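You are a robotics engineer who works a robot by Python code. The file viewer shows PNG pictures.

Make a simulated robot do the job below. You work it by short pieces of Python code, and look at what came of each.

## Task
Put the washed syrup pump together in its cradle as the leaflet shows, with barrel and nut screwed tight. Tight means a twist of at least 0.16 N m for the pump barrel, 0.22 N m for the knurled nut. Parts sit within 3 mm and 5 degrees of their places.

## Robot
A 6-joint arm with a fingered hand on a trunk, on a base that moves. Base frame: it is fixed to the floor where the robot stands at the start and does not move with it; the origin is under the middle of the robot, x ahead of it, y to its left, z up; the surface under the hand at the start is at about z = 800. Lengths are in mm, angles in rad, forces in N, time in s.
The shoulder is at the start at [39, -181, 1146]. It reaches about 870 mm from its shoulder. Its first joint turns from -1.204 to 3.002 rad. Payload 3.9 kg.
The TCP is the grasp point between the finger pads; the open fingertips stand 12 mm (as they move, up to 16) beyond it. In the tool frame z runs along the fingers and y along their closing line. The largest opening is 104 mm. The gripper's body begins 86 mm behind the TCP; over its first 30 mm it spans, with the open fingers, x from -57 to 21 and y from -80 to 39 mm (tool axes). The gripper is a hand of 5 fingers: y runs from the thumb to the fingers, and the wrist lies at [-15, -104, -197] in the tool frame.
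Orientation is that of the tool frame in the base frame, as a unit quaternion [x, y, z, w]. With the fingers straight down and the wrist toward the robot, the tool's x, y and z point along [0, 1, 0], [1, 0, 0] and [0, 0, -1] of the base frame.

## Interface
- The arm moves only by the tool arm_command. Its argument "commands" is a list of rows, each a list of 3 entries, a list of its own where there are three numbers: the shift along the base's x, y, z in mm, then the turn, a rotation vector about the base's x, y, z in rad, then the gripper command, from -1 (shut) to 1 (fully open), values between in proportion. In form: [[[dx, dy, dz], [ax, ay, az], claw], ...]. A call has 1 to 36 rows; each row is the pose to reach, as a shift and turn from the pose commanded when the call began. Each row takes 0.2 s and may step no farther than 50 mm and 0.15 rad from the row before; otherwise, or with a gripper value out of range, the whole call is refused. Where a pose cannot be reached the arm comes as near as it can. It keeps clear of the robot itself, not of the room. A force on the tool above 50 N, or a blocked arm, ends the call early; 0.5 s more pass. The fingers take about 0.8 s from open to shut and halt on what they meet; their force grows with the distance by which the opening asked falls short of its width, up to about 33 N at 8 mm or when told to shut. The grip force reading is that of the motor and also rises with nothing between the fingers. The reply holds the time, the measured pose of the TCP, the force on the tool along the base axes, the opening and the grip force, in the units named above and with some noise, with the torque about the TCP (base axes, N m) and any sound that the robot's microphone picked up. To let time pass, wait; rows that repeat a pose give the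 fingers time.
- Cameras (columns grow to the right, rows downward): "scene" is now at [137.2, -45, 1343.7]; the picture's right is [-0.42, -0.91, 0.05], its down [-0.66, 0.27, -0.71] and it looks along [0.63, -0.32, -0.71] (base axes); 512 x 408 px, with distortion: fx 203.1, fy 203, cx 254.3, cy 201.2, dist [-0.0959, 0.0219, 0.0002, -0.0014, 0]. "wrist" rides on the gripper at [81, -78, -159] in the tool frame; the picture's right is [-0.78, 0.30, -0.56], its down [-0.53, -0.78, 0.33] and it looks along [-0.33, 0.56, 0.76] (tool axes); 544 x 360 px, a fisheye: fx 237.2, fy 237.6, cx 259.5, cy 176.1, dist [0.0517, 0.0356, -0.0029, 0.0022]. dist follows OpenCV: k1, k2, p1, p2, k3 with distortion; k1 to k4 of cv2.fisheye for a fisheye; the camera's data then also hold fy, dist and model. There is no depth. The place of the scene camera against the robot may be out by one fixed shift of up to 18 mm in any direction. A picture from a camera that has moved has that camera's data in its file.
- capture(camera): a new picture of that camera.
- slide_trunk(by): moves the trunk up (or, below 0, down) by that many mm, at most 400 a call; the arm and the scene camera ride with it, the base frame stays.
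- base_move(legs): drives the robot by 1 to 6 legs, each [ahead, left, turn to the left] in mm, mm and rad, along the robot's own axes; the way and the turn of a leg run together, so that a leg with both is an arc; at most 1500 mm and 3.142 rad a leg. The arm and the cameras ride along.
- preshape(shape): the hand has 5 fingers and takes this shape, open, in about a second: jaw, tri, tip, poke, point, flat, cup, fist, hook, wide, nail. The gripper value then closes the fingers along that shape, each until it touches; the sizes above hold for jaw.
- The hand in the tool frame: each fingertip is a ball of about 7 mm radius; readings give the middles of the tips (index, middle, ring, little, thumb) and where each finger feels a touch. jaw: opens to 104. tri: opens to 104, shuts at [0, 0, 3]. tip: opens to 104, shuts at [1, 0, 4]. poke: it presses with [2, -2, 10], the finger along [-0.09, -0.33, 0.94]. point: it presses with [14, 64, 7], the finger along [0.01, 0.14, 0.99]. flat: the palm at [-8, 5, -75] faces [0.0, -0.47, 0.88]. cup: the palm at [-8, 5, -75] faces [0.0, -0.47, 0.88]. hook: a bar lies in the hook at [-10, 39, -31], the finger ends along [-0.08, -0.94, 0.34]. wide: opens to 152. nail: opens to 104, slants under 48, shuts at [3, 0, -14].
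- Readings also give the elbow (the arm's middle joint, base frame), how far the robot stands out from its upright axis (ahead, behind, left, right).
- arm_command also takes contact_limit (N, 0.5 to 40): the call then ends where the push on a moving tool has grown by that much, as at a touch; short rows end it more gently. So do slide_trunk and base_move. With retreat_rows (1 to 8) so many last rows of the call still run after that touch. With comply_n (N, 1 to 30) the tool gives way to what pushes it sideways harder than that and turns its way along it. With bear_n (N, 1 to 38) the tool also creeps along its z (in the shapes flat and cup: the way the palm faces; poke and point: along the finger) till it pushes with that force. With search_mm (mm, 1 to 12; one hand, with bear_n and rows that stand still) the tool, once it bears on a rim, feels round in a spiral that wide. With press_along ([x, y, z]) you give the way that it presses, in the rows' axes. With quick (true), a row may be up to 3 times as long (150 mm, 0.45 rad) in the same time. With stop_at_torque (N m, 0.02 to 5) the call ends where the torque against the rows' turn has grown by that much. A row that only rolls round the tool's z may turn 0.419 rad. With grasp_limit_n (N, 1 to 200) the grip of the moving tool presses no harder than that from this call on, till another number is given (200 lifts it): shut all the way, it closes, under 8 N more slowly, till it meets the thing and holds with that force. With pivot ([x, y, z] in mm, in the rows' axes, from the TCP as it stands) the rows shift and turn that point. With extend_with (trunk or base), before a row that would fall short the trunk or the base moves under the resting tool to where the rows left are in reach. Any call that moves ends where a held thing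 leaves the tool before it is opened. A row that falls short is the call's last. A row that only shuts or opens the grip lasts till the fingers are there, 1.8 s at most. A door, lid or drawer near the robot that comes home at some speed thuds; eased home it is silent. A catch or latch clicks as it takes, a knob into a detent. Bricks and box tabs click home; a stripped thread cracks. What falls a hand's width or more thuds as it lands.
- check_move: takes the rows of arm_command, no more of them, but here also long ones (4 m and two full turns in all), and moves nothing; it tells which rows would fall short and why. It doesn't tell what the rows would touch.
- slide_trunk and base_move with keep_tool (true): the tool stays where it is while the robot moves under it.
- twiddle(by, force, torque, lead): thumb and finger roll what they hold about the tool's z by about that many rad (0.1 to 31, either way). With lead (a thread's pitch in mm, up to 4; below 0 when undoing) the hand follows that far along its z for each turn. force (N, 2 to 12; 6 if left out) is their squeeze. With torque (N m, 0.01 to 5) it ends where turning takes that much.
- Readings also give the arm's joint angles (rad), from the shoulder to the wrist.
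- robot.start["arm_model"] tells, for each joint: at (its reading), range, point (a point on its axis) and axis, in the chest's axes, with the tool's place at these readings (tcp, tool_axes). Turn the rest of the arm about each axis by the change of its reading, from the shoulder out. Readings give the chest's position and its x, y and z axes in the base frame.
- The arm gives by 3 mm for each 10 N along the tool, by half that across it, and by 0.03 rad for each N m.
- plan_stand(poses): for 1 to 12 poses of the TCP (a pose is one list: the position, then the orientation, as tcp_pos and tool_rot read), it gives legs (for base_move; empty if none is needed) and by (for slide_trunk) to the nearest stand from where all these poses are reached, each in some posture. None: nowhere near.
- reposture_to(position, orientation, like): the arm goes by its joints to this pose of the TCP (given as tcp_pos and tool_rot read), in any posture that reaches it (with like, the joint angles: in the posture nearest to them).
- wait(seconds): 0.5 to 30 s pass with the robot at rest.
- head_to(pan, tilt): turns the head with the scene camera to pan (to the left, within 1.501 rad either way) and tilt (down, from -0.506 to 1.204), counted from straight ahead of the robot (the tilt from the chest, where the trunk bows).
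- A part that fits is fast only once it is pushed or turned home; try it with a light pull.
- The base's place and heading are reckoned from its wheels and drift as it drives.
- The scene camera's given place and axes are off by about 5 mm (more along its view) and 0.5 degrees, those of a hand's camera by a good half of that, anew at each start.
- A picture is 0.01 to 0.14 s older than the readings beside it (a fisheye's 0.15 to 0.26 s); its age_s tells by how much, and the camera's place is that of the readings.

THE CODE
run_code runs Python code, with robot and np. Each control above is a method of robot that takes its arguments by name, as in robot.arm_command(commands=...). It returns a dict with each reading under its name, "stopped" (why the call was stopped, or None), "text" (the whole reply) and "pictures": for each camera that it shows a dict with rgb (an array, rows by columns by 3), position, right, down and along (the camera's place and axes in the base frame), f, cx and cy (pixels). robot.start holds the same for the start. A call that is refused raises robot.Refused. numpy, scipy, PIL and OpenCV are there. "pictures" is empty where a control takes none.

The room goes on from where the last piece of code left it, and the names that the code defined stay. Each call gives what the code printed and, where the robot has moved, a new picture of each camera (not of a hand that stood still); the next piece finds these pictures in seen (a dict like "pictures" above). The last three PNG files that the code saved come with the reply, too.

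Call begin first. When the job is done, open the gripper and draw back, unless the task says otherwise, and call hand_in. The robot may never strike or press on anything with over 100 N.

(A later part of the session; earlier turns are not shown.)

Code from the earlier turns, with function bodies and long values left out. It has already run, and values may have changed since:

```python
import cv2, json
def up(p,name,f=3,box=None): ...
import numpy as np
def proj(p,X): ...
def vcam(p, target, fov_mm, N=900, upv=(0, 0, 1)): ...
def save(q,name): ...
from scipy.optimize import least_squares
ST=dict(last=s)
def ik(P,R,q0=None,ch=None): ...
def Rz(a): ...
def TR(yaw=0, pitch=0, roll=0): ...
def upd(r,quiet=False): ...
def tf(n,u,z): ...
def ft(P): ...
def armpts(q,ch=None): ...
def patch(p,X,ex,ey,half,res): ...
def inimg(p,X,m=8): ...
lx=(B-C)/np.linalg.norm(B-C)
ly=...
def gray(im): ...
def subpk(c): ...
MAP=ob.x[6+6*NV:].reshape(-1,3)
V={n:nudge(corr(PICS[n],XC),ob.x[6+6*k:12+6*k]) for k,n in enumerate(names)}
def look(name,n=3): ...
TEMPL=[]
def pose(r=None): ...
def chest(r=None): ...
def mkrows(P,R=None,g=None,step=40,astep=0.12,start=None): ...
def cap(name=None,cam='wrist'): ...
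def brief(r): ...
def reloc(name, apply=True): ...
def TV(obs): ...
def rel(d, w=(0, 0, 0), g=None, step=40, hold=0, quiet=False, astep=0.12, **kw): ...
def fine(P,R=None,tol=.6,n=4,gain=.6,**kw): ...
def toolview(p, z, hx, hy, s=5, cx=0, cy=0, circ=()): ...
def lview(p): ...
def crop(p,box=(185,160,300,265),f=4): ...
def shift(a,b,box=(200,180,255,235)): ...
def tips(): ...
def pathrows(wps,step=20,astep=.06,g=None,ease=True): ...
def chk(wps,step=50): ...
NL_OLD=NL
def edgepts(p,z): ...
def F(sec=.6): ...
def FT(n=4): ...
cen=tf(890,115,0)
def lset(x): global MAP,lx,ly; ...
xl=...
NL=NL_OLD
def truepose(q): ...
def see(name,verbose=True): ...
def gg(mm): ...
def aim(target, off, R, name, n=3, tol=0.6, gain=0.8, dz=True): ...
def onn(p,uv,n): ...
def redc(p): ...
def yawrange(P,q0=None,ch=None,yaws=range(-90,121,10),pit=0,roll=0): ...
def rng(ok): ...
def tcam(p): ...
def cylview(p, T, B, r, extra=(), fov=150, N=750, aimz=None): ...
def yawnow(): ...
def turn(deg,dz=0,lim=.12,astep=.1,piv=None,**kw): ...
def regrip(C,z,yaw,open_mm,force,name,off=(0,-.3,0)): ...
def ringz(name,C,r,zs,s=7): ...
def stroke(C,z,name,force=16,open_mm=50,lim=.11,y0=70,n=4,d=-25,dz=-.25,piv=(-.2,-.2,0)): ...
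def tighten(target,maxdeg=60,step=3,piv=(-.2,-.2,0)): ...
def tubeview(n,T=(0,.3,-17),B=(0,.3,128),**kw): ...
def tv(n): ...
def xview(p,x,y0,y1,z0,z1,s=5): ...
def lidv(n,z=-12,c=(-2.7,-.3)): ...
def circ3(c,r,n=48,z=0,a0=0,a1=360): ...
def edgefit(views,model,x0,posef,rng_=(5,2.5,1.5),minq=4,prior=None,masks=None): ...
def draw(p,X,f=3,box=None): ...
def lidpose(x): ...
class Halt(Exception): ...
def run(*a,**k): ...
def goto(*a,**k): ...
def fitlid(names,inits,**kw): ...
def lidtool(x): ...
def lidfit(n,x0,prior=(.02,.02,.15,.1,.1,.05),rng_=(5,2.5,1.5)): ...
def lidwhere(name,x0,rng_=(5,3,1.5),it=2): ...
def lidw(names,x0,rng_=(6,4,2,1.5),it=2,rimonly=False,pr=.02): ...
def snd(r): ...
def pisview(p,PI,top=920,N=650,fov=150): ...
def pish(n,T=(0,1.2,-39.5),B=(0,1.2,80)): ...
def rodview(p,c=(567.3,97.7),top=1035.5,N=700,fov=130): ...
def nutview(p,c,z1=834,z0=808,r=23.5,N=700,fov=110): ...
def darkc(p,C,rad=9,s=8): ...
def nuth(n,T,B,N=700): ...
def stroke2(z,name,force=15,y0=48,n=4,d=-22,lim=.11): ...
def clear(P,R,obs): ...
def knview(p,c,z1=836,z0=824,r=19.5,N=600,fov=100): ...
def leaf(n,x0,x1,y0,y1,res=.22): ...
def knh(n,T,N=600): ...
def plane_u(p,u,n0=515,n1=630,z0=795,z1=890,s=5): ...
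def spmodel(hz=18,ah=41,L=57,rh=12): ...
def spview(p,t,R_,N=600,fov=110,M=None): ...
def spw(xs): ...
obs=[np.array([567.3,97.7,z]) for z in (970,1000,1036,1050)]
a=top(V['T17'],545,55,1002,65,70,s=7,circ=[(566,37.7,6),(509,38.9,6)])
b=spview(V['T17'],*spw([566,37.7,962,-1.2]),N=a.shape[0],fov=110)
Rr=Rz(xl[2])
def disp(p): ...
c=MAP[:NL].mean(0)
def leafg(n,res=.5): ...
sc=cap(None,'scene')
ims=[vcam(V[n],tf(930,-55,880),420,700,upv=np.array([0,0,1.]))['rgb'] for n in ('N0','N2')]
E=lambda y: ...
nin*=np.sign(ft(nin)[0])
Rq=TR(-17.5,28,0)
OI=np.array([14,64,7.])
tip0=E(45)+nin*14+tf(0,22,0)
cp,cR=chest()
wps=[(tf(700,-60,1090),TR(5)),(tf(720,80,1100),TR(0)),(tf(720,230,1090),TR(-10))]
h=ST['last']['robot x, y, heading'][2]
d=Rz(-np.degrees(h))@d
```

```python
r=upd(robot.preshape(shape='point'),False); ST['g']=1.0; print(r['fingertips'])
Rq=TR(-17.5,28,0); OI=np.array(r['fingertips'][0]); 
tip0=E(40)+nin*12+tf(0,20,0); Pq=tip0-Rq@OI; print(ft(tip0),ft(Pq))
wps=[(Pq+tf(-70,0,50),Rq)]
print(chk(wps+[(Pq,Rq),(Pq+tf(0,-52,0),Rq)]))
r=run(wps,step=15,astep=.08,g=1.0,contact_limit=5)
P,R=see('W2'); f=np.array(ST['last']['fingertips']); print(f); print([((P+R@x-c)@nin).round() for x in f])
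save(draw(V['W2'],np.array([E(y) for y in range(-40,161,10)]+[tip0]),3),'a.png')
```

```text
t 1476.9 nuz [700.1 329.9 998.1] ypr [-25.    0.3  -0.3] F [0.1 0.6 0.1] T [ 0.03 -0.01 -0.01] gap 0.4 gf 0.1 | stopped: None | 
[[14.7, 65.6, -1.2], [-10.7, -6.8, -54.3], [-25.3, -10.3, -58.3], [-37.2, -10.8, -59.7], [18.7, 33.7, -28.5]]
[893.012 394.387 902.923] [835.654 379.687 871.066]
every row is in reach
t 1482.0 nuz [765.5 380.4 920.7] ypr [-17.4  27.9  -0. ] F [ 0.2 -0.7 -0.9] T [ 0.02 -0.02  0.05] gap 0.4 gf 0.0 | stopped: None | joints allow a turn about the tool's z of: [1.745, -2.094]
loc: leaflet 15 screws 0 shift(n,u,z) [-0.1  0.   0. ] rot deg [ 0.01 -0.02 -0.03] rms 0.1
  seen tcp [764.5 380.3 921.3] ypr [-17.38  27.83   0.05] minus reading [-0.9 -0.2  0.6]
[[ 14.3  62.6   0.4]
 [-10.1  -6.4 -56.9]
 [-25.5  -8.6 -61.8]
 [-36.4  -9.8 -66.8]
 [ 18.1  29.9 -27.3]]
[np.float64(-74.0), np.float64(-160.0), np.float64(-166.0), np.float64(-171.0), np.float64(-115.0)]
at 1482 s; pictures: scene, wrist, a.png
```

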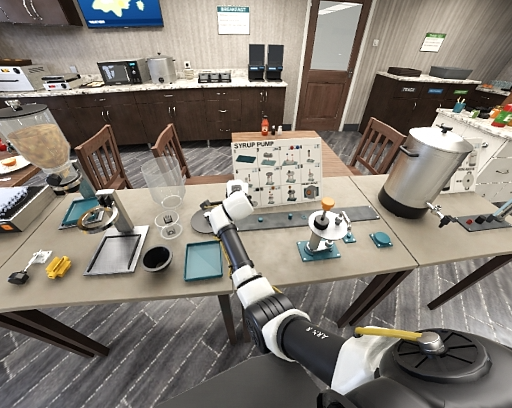

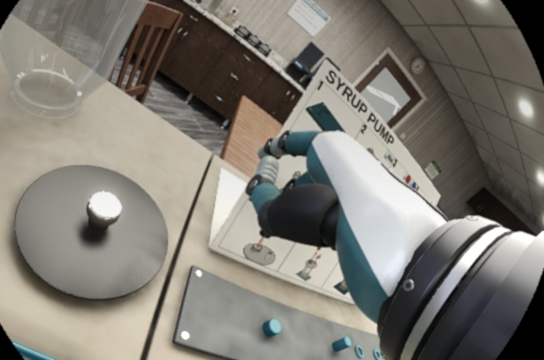

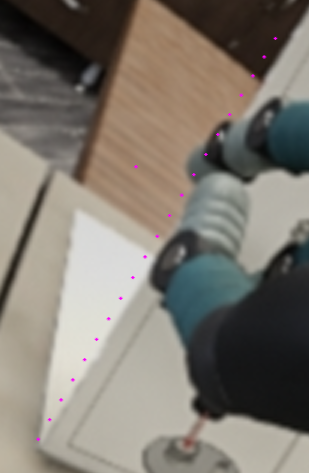

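```python
OI=np.array(f[0]); Pq=tip0-Rq@OI
r=run([(Pq,Rq)],step=5,contact_limit=2); assert not r['stopped']
P,R=see('W3'); print('tip',ft(P+R@OI).round(1),((P+R@OI-c)@nin).round(1))
r=rel((0,-30,0),step=2,contact_limit=5); print(FT(1),snd(r))
look('W4')
def lfit(name,x0):
    # leaflet offset from its landmarks, with the camera pose taken from the arm
    x=np.array(x0,float); p=V[name]
    for sr in (14,5):
        lset(x); O=[]
        for i in range(NL_OLD):
            if not all(inimg(p,MAP[i]+a*16*lx+b*16*ly,3) for a in(-1,1) for b in (-1,1)): continue
            d,mx=subpk(cv2.matchTemplate(gray(patch(p,MAP[i],lx,ly,16+sr,.5)),TEMPL[i],cv2.TM_CCOEFF_NORMED))
            if mx>.88: O.append((i,proj(p,MAP[i]+.5*(d[0]*lx+d[1]*ly))[0]))
        if len(O)<4: print('few',len(O)); return x
        I_=[o[0] for o in O]; U=np.array([o[1] for o in O])
        def fr(x): lset(x); return (proj(p,MAP[I_])-U).ravel()
        o=least_squares(fr,x,loss='soft_l1',f_scale=.3); x=o.x
    lset(x); print('leaflet',x.round(1),len(O),np.median(abs(o.fun)).round(2)); return x
xl_old=np.array(xl).copy()
xl2=lfit('W4',xl_old+[0,-13,.5])
```

```text
t 1487.3 nuz [837.8 380.2 875.2] ypr [-17.5  28.    0.1] F [-0.4  0.3  0.5] T [-0.01  0.04  0.04] gap 0.4 gf 0.1 | stopped: None | joints allow a turn about the tool's z of: [0.698, 0.0]
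loc: leaflet 34 screws 0 shift(n,u,z) [-0.2  0.5  0.1] rot deg [ 0.05 -0.01 -0.  ] rms 0.16
  seen tcp [836.8 380.1 874.8] ypr [-17.39  27.81   0.06] minus reading [-0.9  0.  -0.4]
tip [892.3 394.5 903.6] 11.7
t 1491.2 nuz [836.9 350.9 875.4] ypr [-17.3  27.9  -0.1] F [0.4 1.7 0.4] T [-0.04 -0.03  0.06] gap 0.4 gf 0.0 | stopped: None | touch: [[6.1, 62.4, -14.9], -, -, -, -] ; joints allow a turn about the tool's z of: [0.873, 0.0]
(array([-0.07,  0.94,  0.67]), array([-0.023, -0.028,  0.04 ])) []
leaflet [19.4 26.3  3.3] 33 0.08
at 1492 s; pictures: scene, wrist
```

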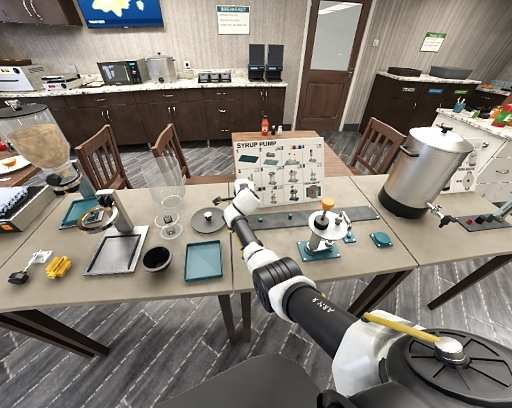

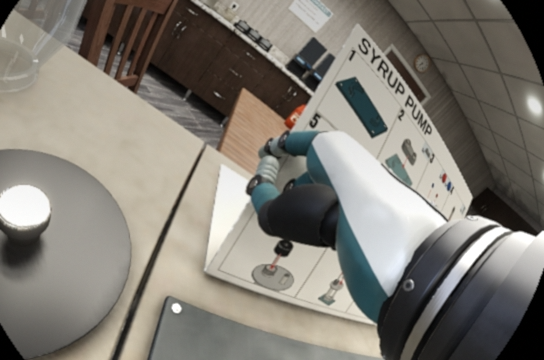

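```python
r=rel((-3,-24,0),step=2,contact_limit=5); print(FT(1),snd(r))
r=rel((0,10,0),step=4,hold=1,quiet=True)
r=rel((-70,5,55),step=10,contact_limit=4)
look('W5'); xl3=lfit('W5',xl2+[0,-23,.4])
xl=xl3; Rr=Rz(xl[2])
for p in [(851,115,800),(915,115,930),(985,112,800),(840,-90,800),(822,335,800),(1030,-90,800)]: print(p,disp(p))
```

```text
t 1495.3 nuz [833.2 327.1 875.9] ypr [-17.3  27.9  -0.1] F [-0.1  0.9  0.1] T [-0.03  0.    0.07] gap 95.7 gf 0.0 | stopped: None | touch: [[7.3, 62.4, -9.8], -, -, -, -] ; joints allow a turn about the tool's z of: [0.873, 0.0]
(array([-0.39,  0.73, -0.21]), array([-0.003,  0.01 ,  0.02 ])) []
t 1500.8 nuz [762.8 341.  931.2] ypr [-17.4  27.8   0. ] F [-0.3  0.1  0.6] T [-0.01 -0.04  0.04] gap 0.0 gf 0.2 | stopped: None | joints allow a turn about the tool's z of: [1.92, -2.269]
leaflet [21.   2.9  4.2] 13 0.23
(851, 115, 800) (array([21.1, -1.4,  0. ]), np.float64(21.1))
(915, 115, 930) (array([21.3,  3.2,  0. ]), np.float64(21.5))
(985, 112, 800) (array([21.7,  8.3,  0. ]), np.float64(23.2))
(840, -90, 800) (array([36. , -2.8,  0. ]), np.float64(36.1))
(822, 335, 800) (array([ 5., -3.,  0.]), np.float64(5.8))
(1030, -90, 800) (array([36.5, 11.1,  0. ]), np.float64(38.2))
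at 1501 s; pictures: scene, wrist
```

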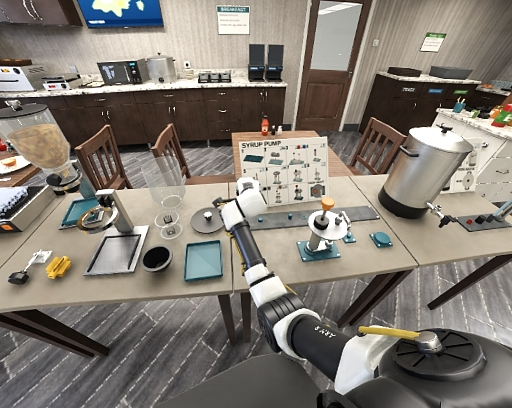

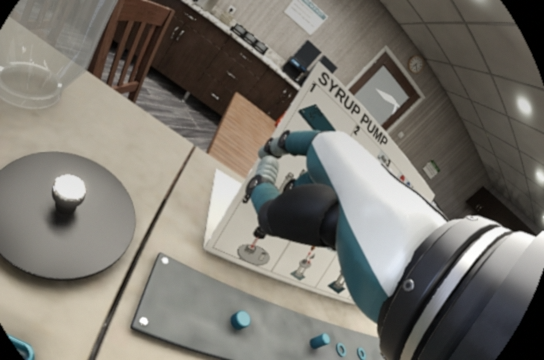

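```python
r=run([(tf(690,330,1000),TR(-20,10))],step=20,astep=.08)
r=upd(robot.preshape(shape='jaw'),False); ST['g']=1.0
wps=[(tf(600,300,960),TR(-45,10))]
print(chk(wps),clear(*wps[0],obs))
r=run(wps,step=20,astep=.08,g=1.0)
P,R=see('Z0'); print(ft(V['Z0']['position']))
a=vcam(V['Z0'],tf(560,70,930),330,800,upv=np.array([0,0,1.]))['rgb']
b=vcam(V['W0'],tf(560,70,930),330,800,upv=np.array([0,0,1.]))['rgb']
save(np.hstack([a,b]),'a.png')
```

```text
t 1503.4 nuz [690.9 330.7 998.1] ypr [-20.6  10.1   0.2] F [ 1.   0.1 -0.5] T [ 0.01 -0.01  0.  ] gap 0.0 gf 0.1 | stopped: None | joints allow a turn about the tool's z of: [1.571, -1.92]
t 1504.3 nuz [691.  330.8 997.6] ypr [-20.6  10.    0.2] F [0.2 0.1 0.2] T [ 0.03  0.02 -0.01] gap 95.9 gf 0.0 | stopped: None | 
would fall short: row 3 (row 3: the arm would meet the robot's body; short by 15.0 mm and 0.052 rad; another posture of the arm reaches the last pose; with extend_with the robot looks for a place from which the rows are in reach) (np.float64(0.0), [420, 370, 283, 246, 205], [[224, 340, 955], [315, 369, 990], [471, 350, 1136], [507, 331, 1099], [600, 300, 960]])
NOT MOVED would fall short: row 3 (row 3: the arm would meet the robot's body; short by 15.0 mm and 0.052 rad; another posture of the arm reaches the last pose; with extend_with the robot looks for a place from which the rows are in reach)
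Traceback (most recent call last):
  File "code192", line 6, in <module>
    r=run(wps,step=20,astep=.08,g=1.0)
  File "code94", line 6, in run
    if r is None: raise Halt('not moved')
                  ^^^^^^^^^^^^^^^^^^^^^^^
Halt: not moved
at 1504 s; pictures: scene, wrist
```

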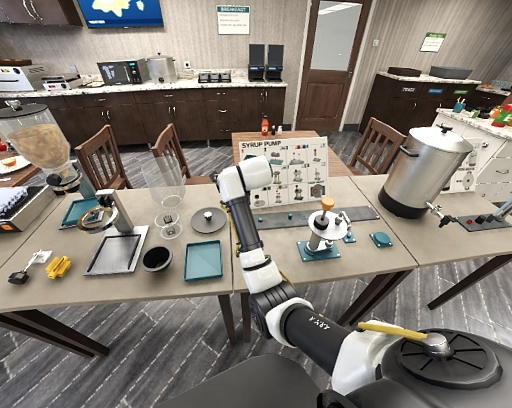

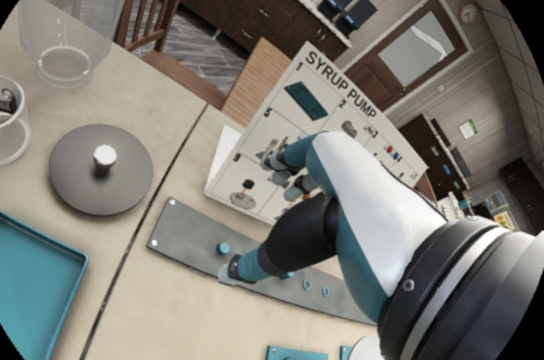

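```python
wps=[(tf(660,330,1060),TR(-10,5))]
print(chk(wps))
r=run(wps,step=20,astep=.08,g=1.0)
r=upd(robot.slide_trunk(by=60),False)
sc=cap(None,'scene')
q=sc if isinstance(sc,dict) else None
a=vcam(V['T4'],tf(566,68,885),190,700,upv=np.array([0,0,1.]))['rgb']
b=vcam(V['W0'],tf(560,70,930),300,700,upv=np.array([0,0,1.]))['rgb']
save(np.hstack([a,b]),'a.png')
uv=proj(sc,tf(566,70,920))[0]; up(sc,'b.png',7,(int(uv[0]-60),int(uv[1]-60),int(uv[0]+75),int(uv[1]+50)))
```

```text
every row is in reach
t 1506.3 nuz [ 659.   329.  1060.9] ypr [-9.5  5.4  0.1] F [-0.3 -0.3  0.4] T [0.02 0.02 0.01] gap 102.9 gf 0.2 | stopped: None | joints allow a turn about the tool's z of: [1.396, -1.396]
t 1507.7 nuz [ 659.8  328.8 1119.9] ypr [-9.5  5.4  0.1] F [ 0.5 -0.7  0.2] T [ 0.01 -0.03  0.02] gap 102.9 gf 0.1 | stopped: None |
at 1508 s; pictures: scene, wrist, a.png, b.png
```

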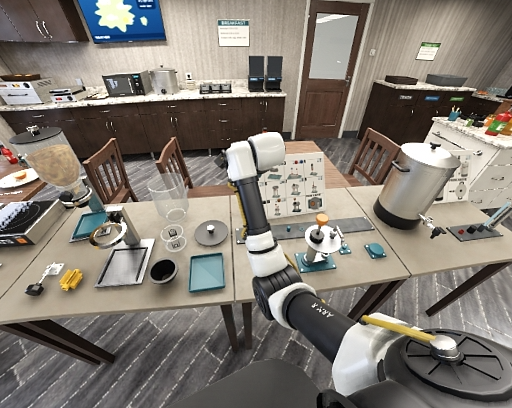

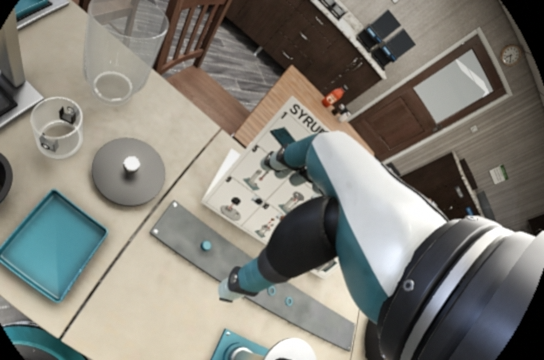

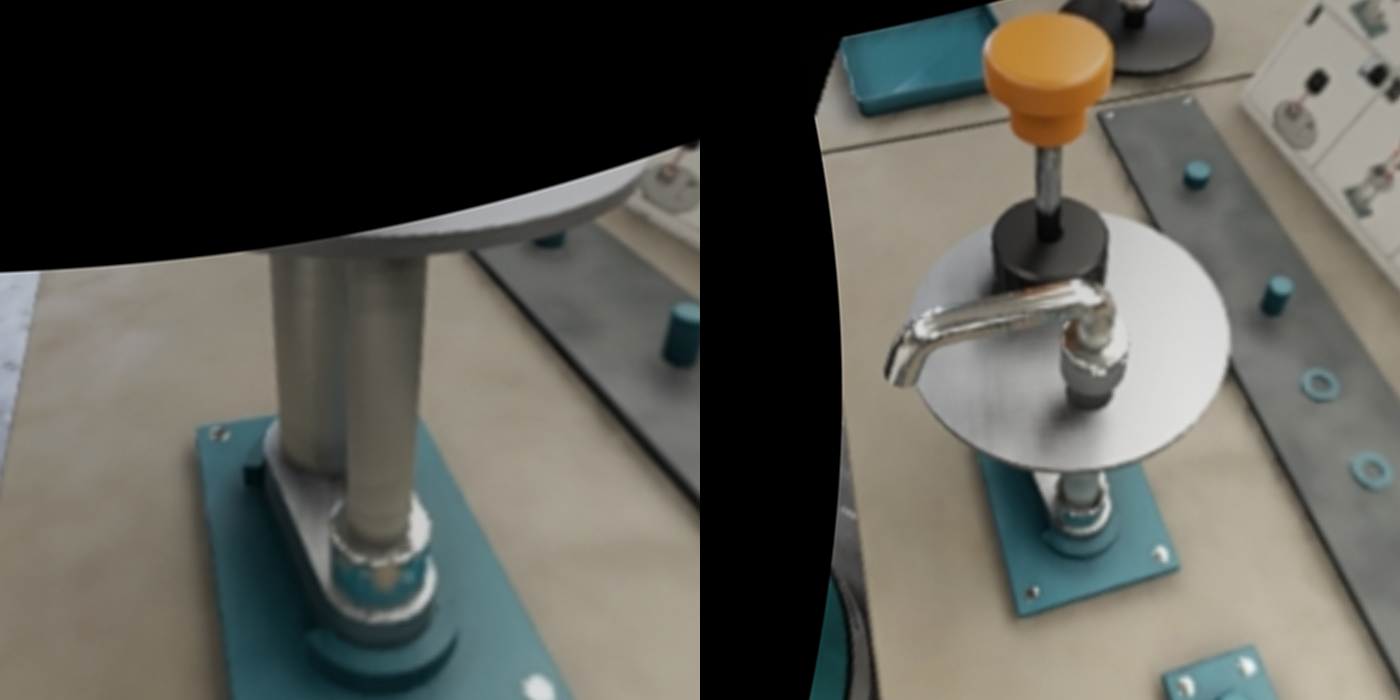

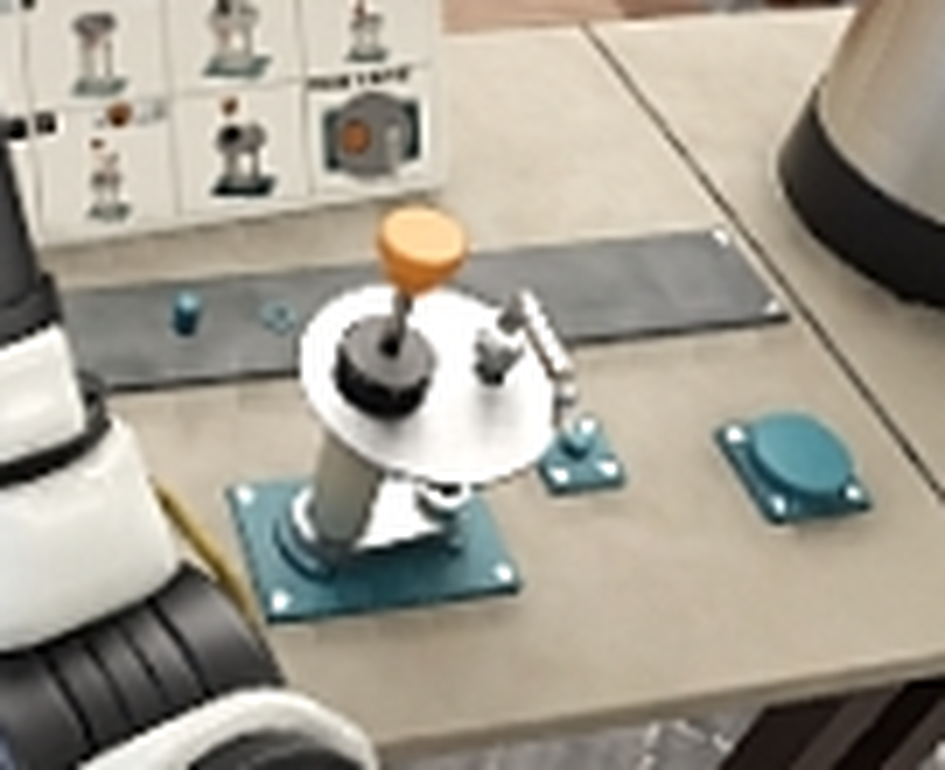

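Request:
hand_in()

```text
Handed in.
```

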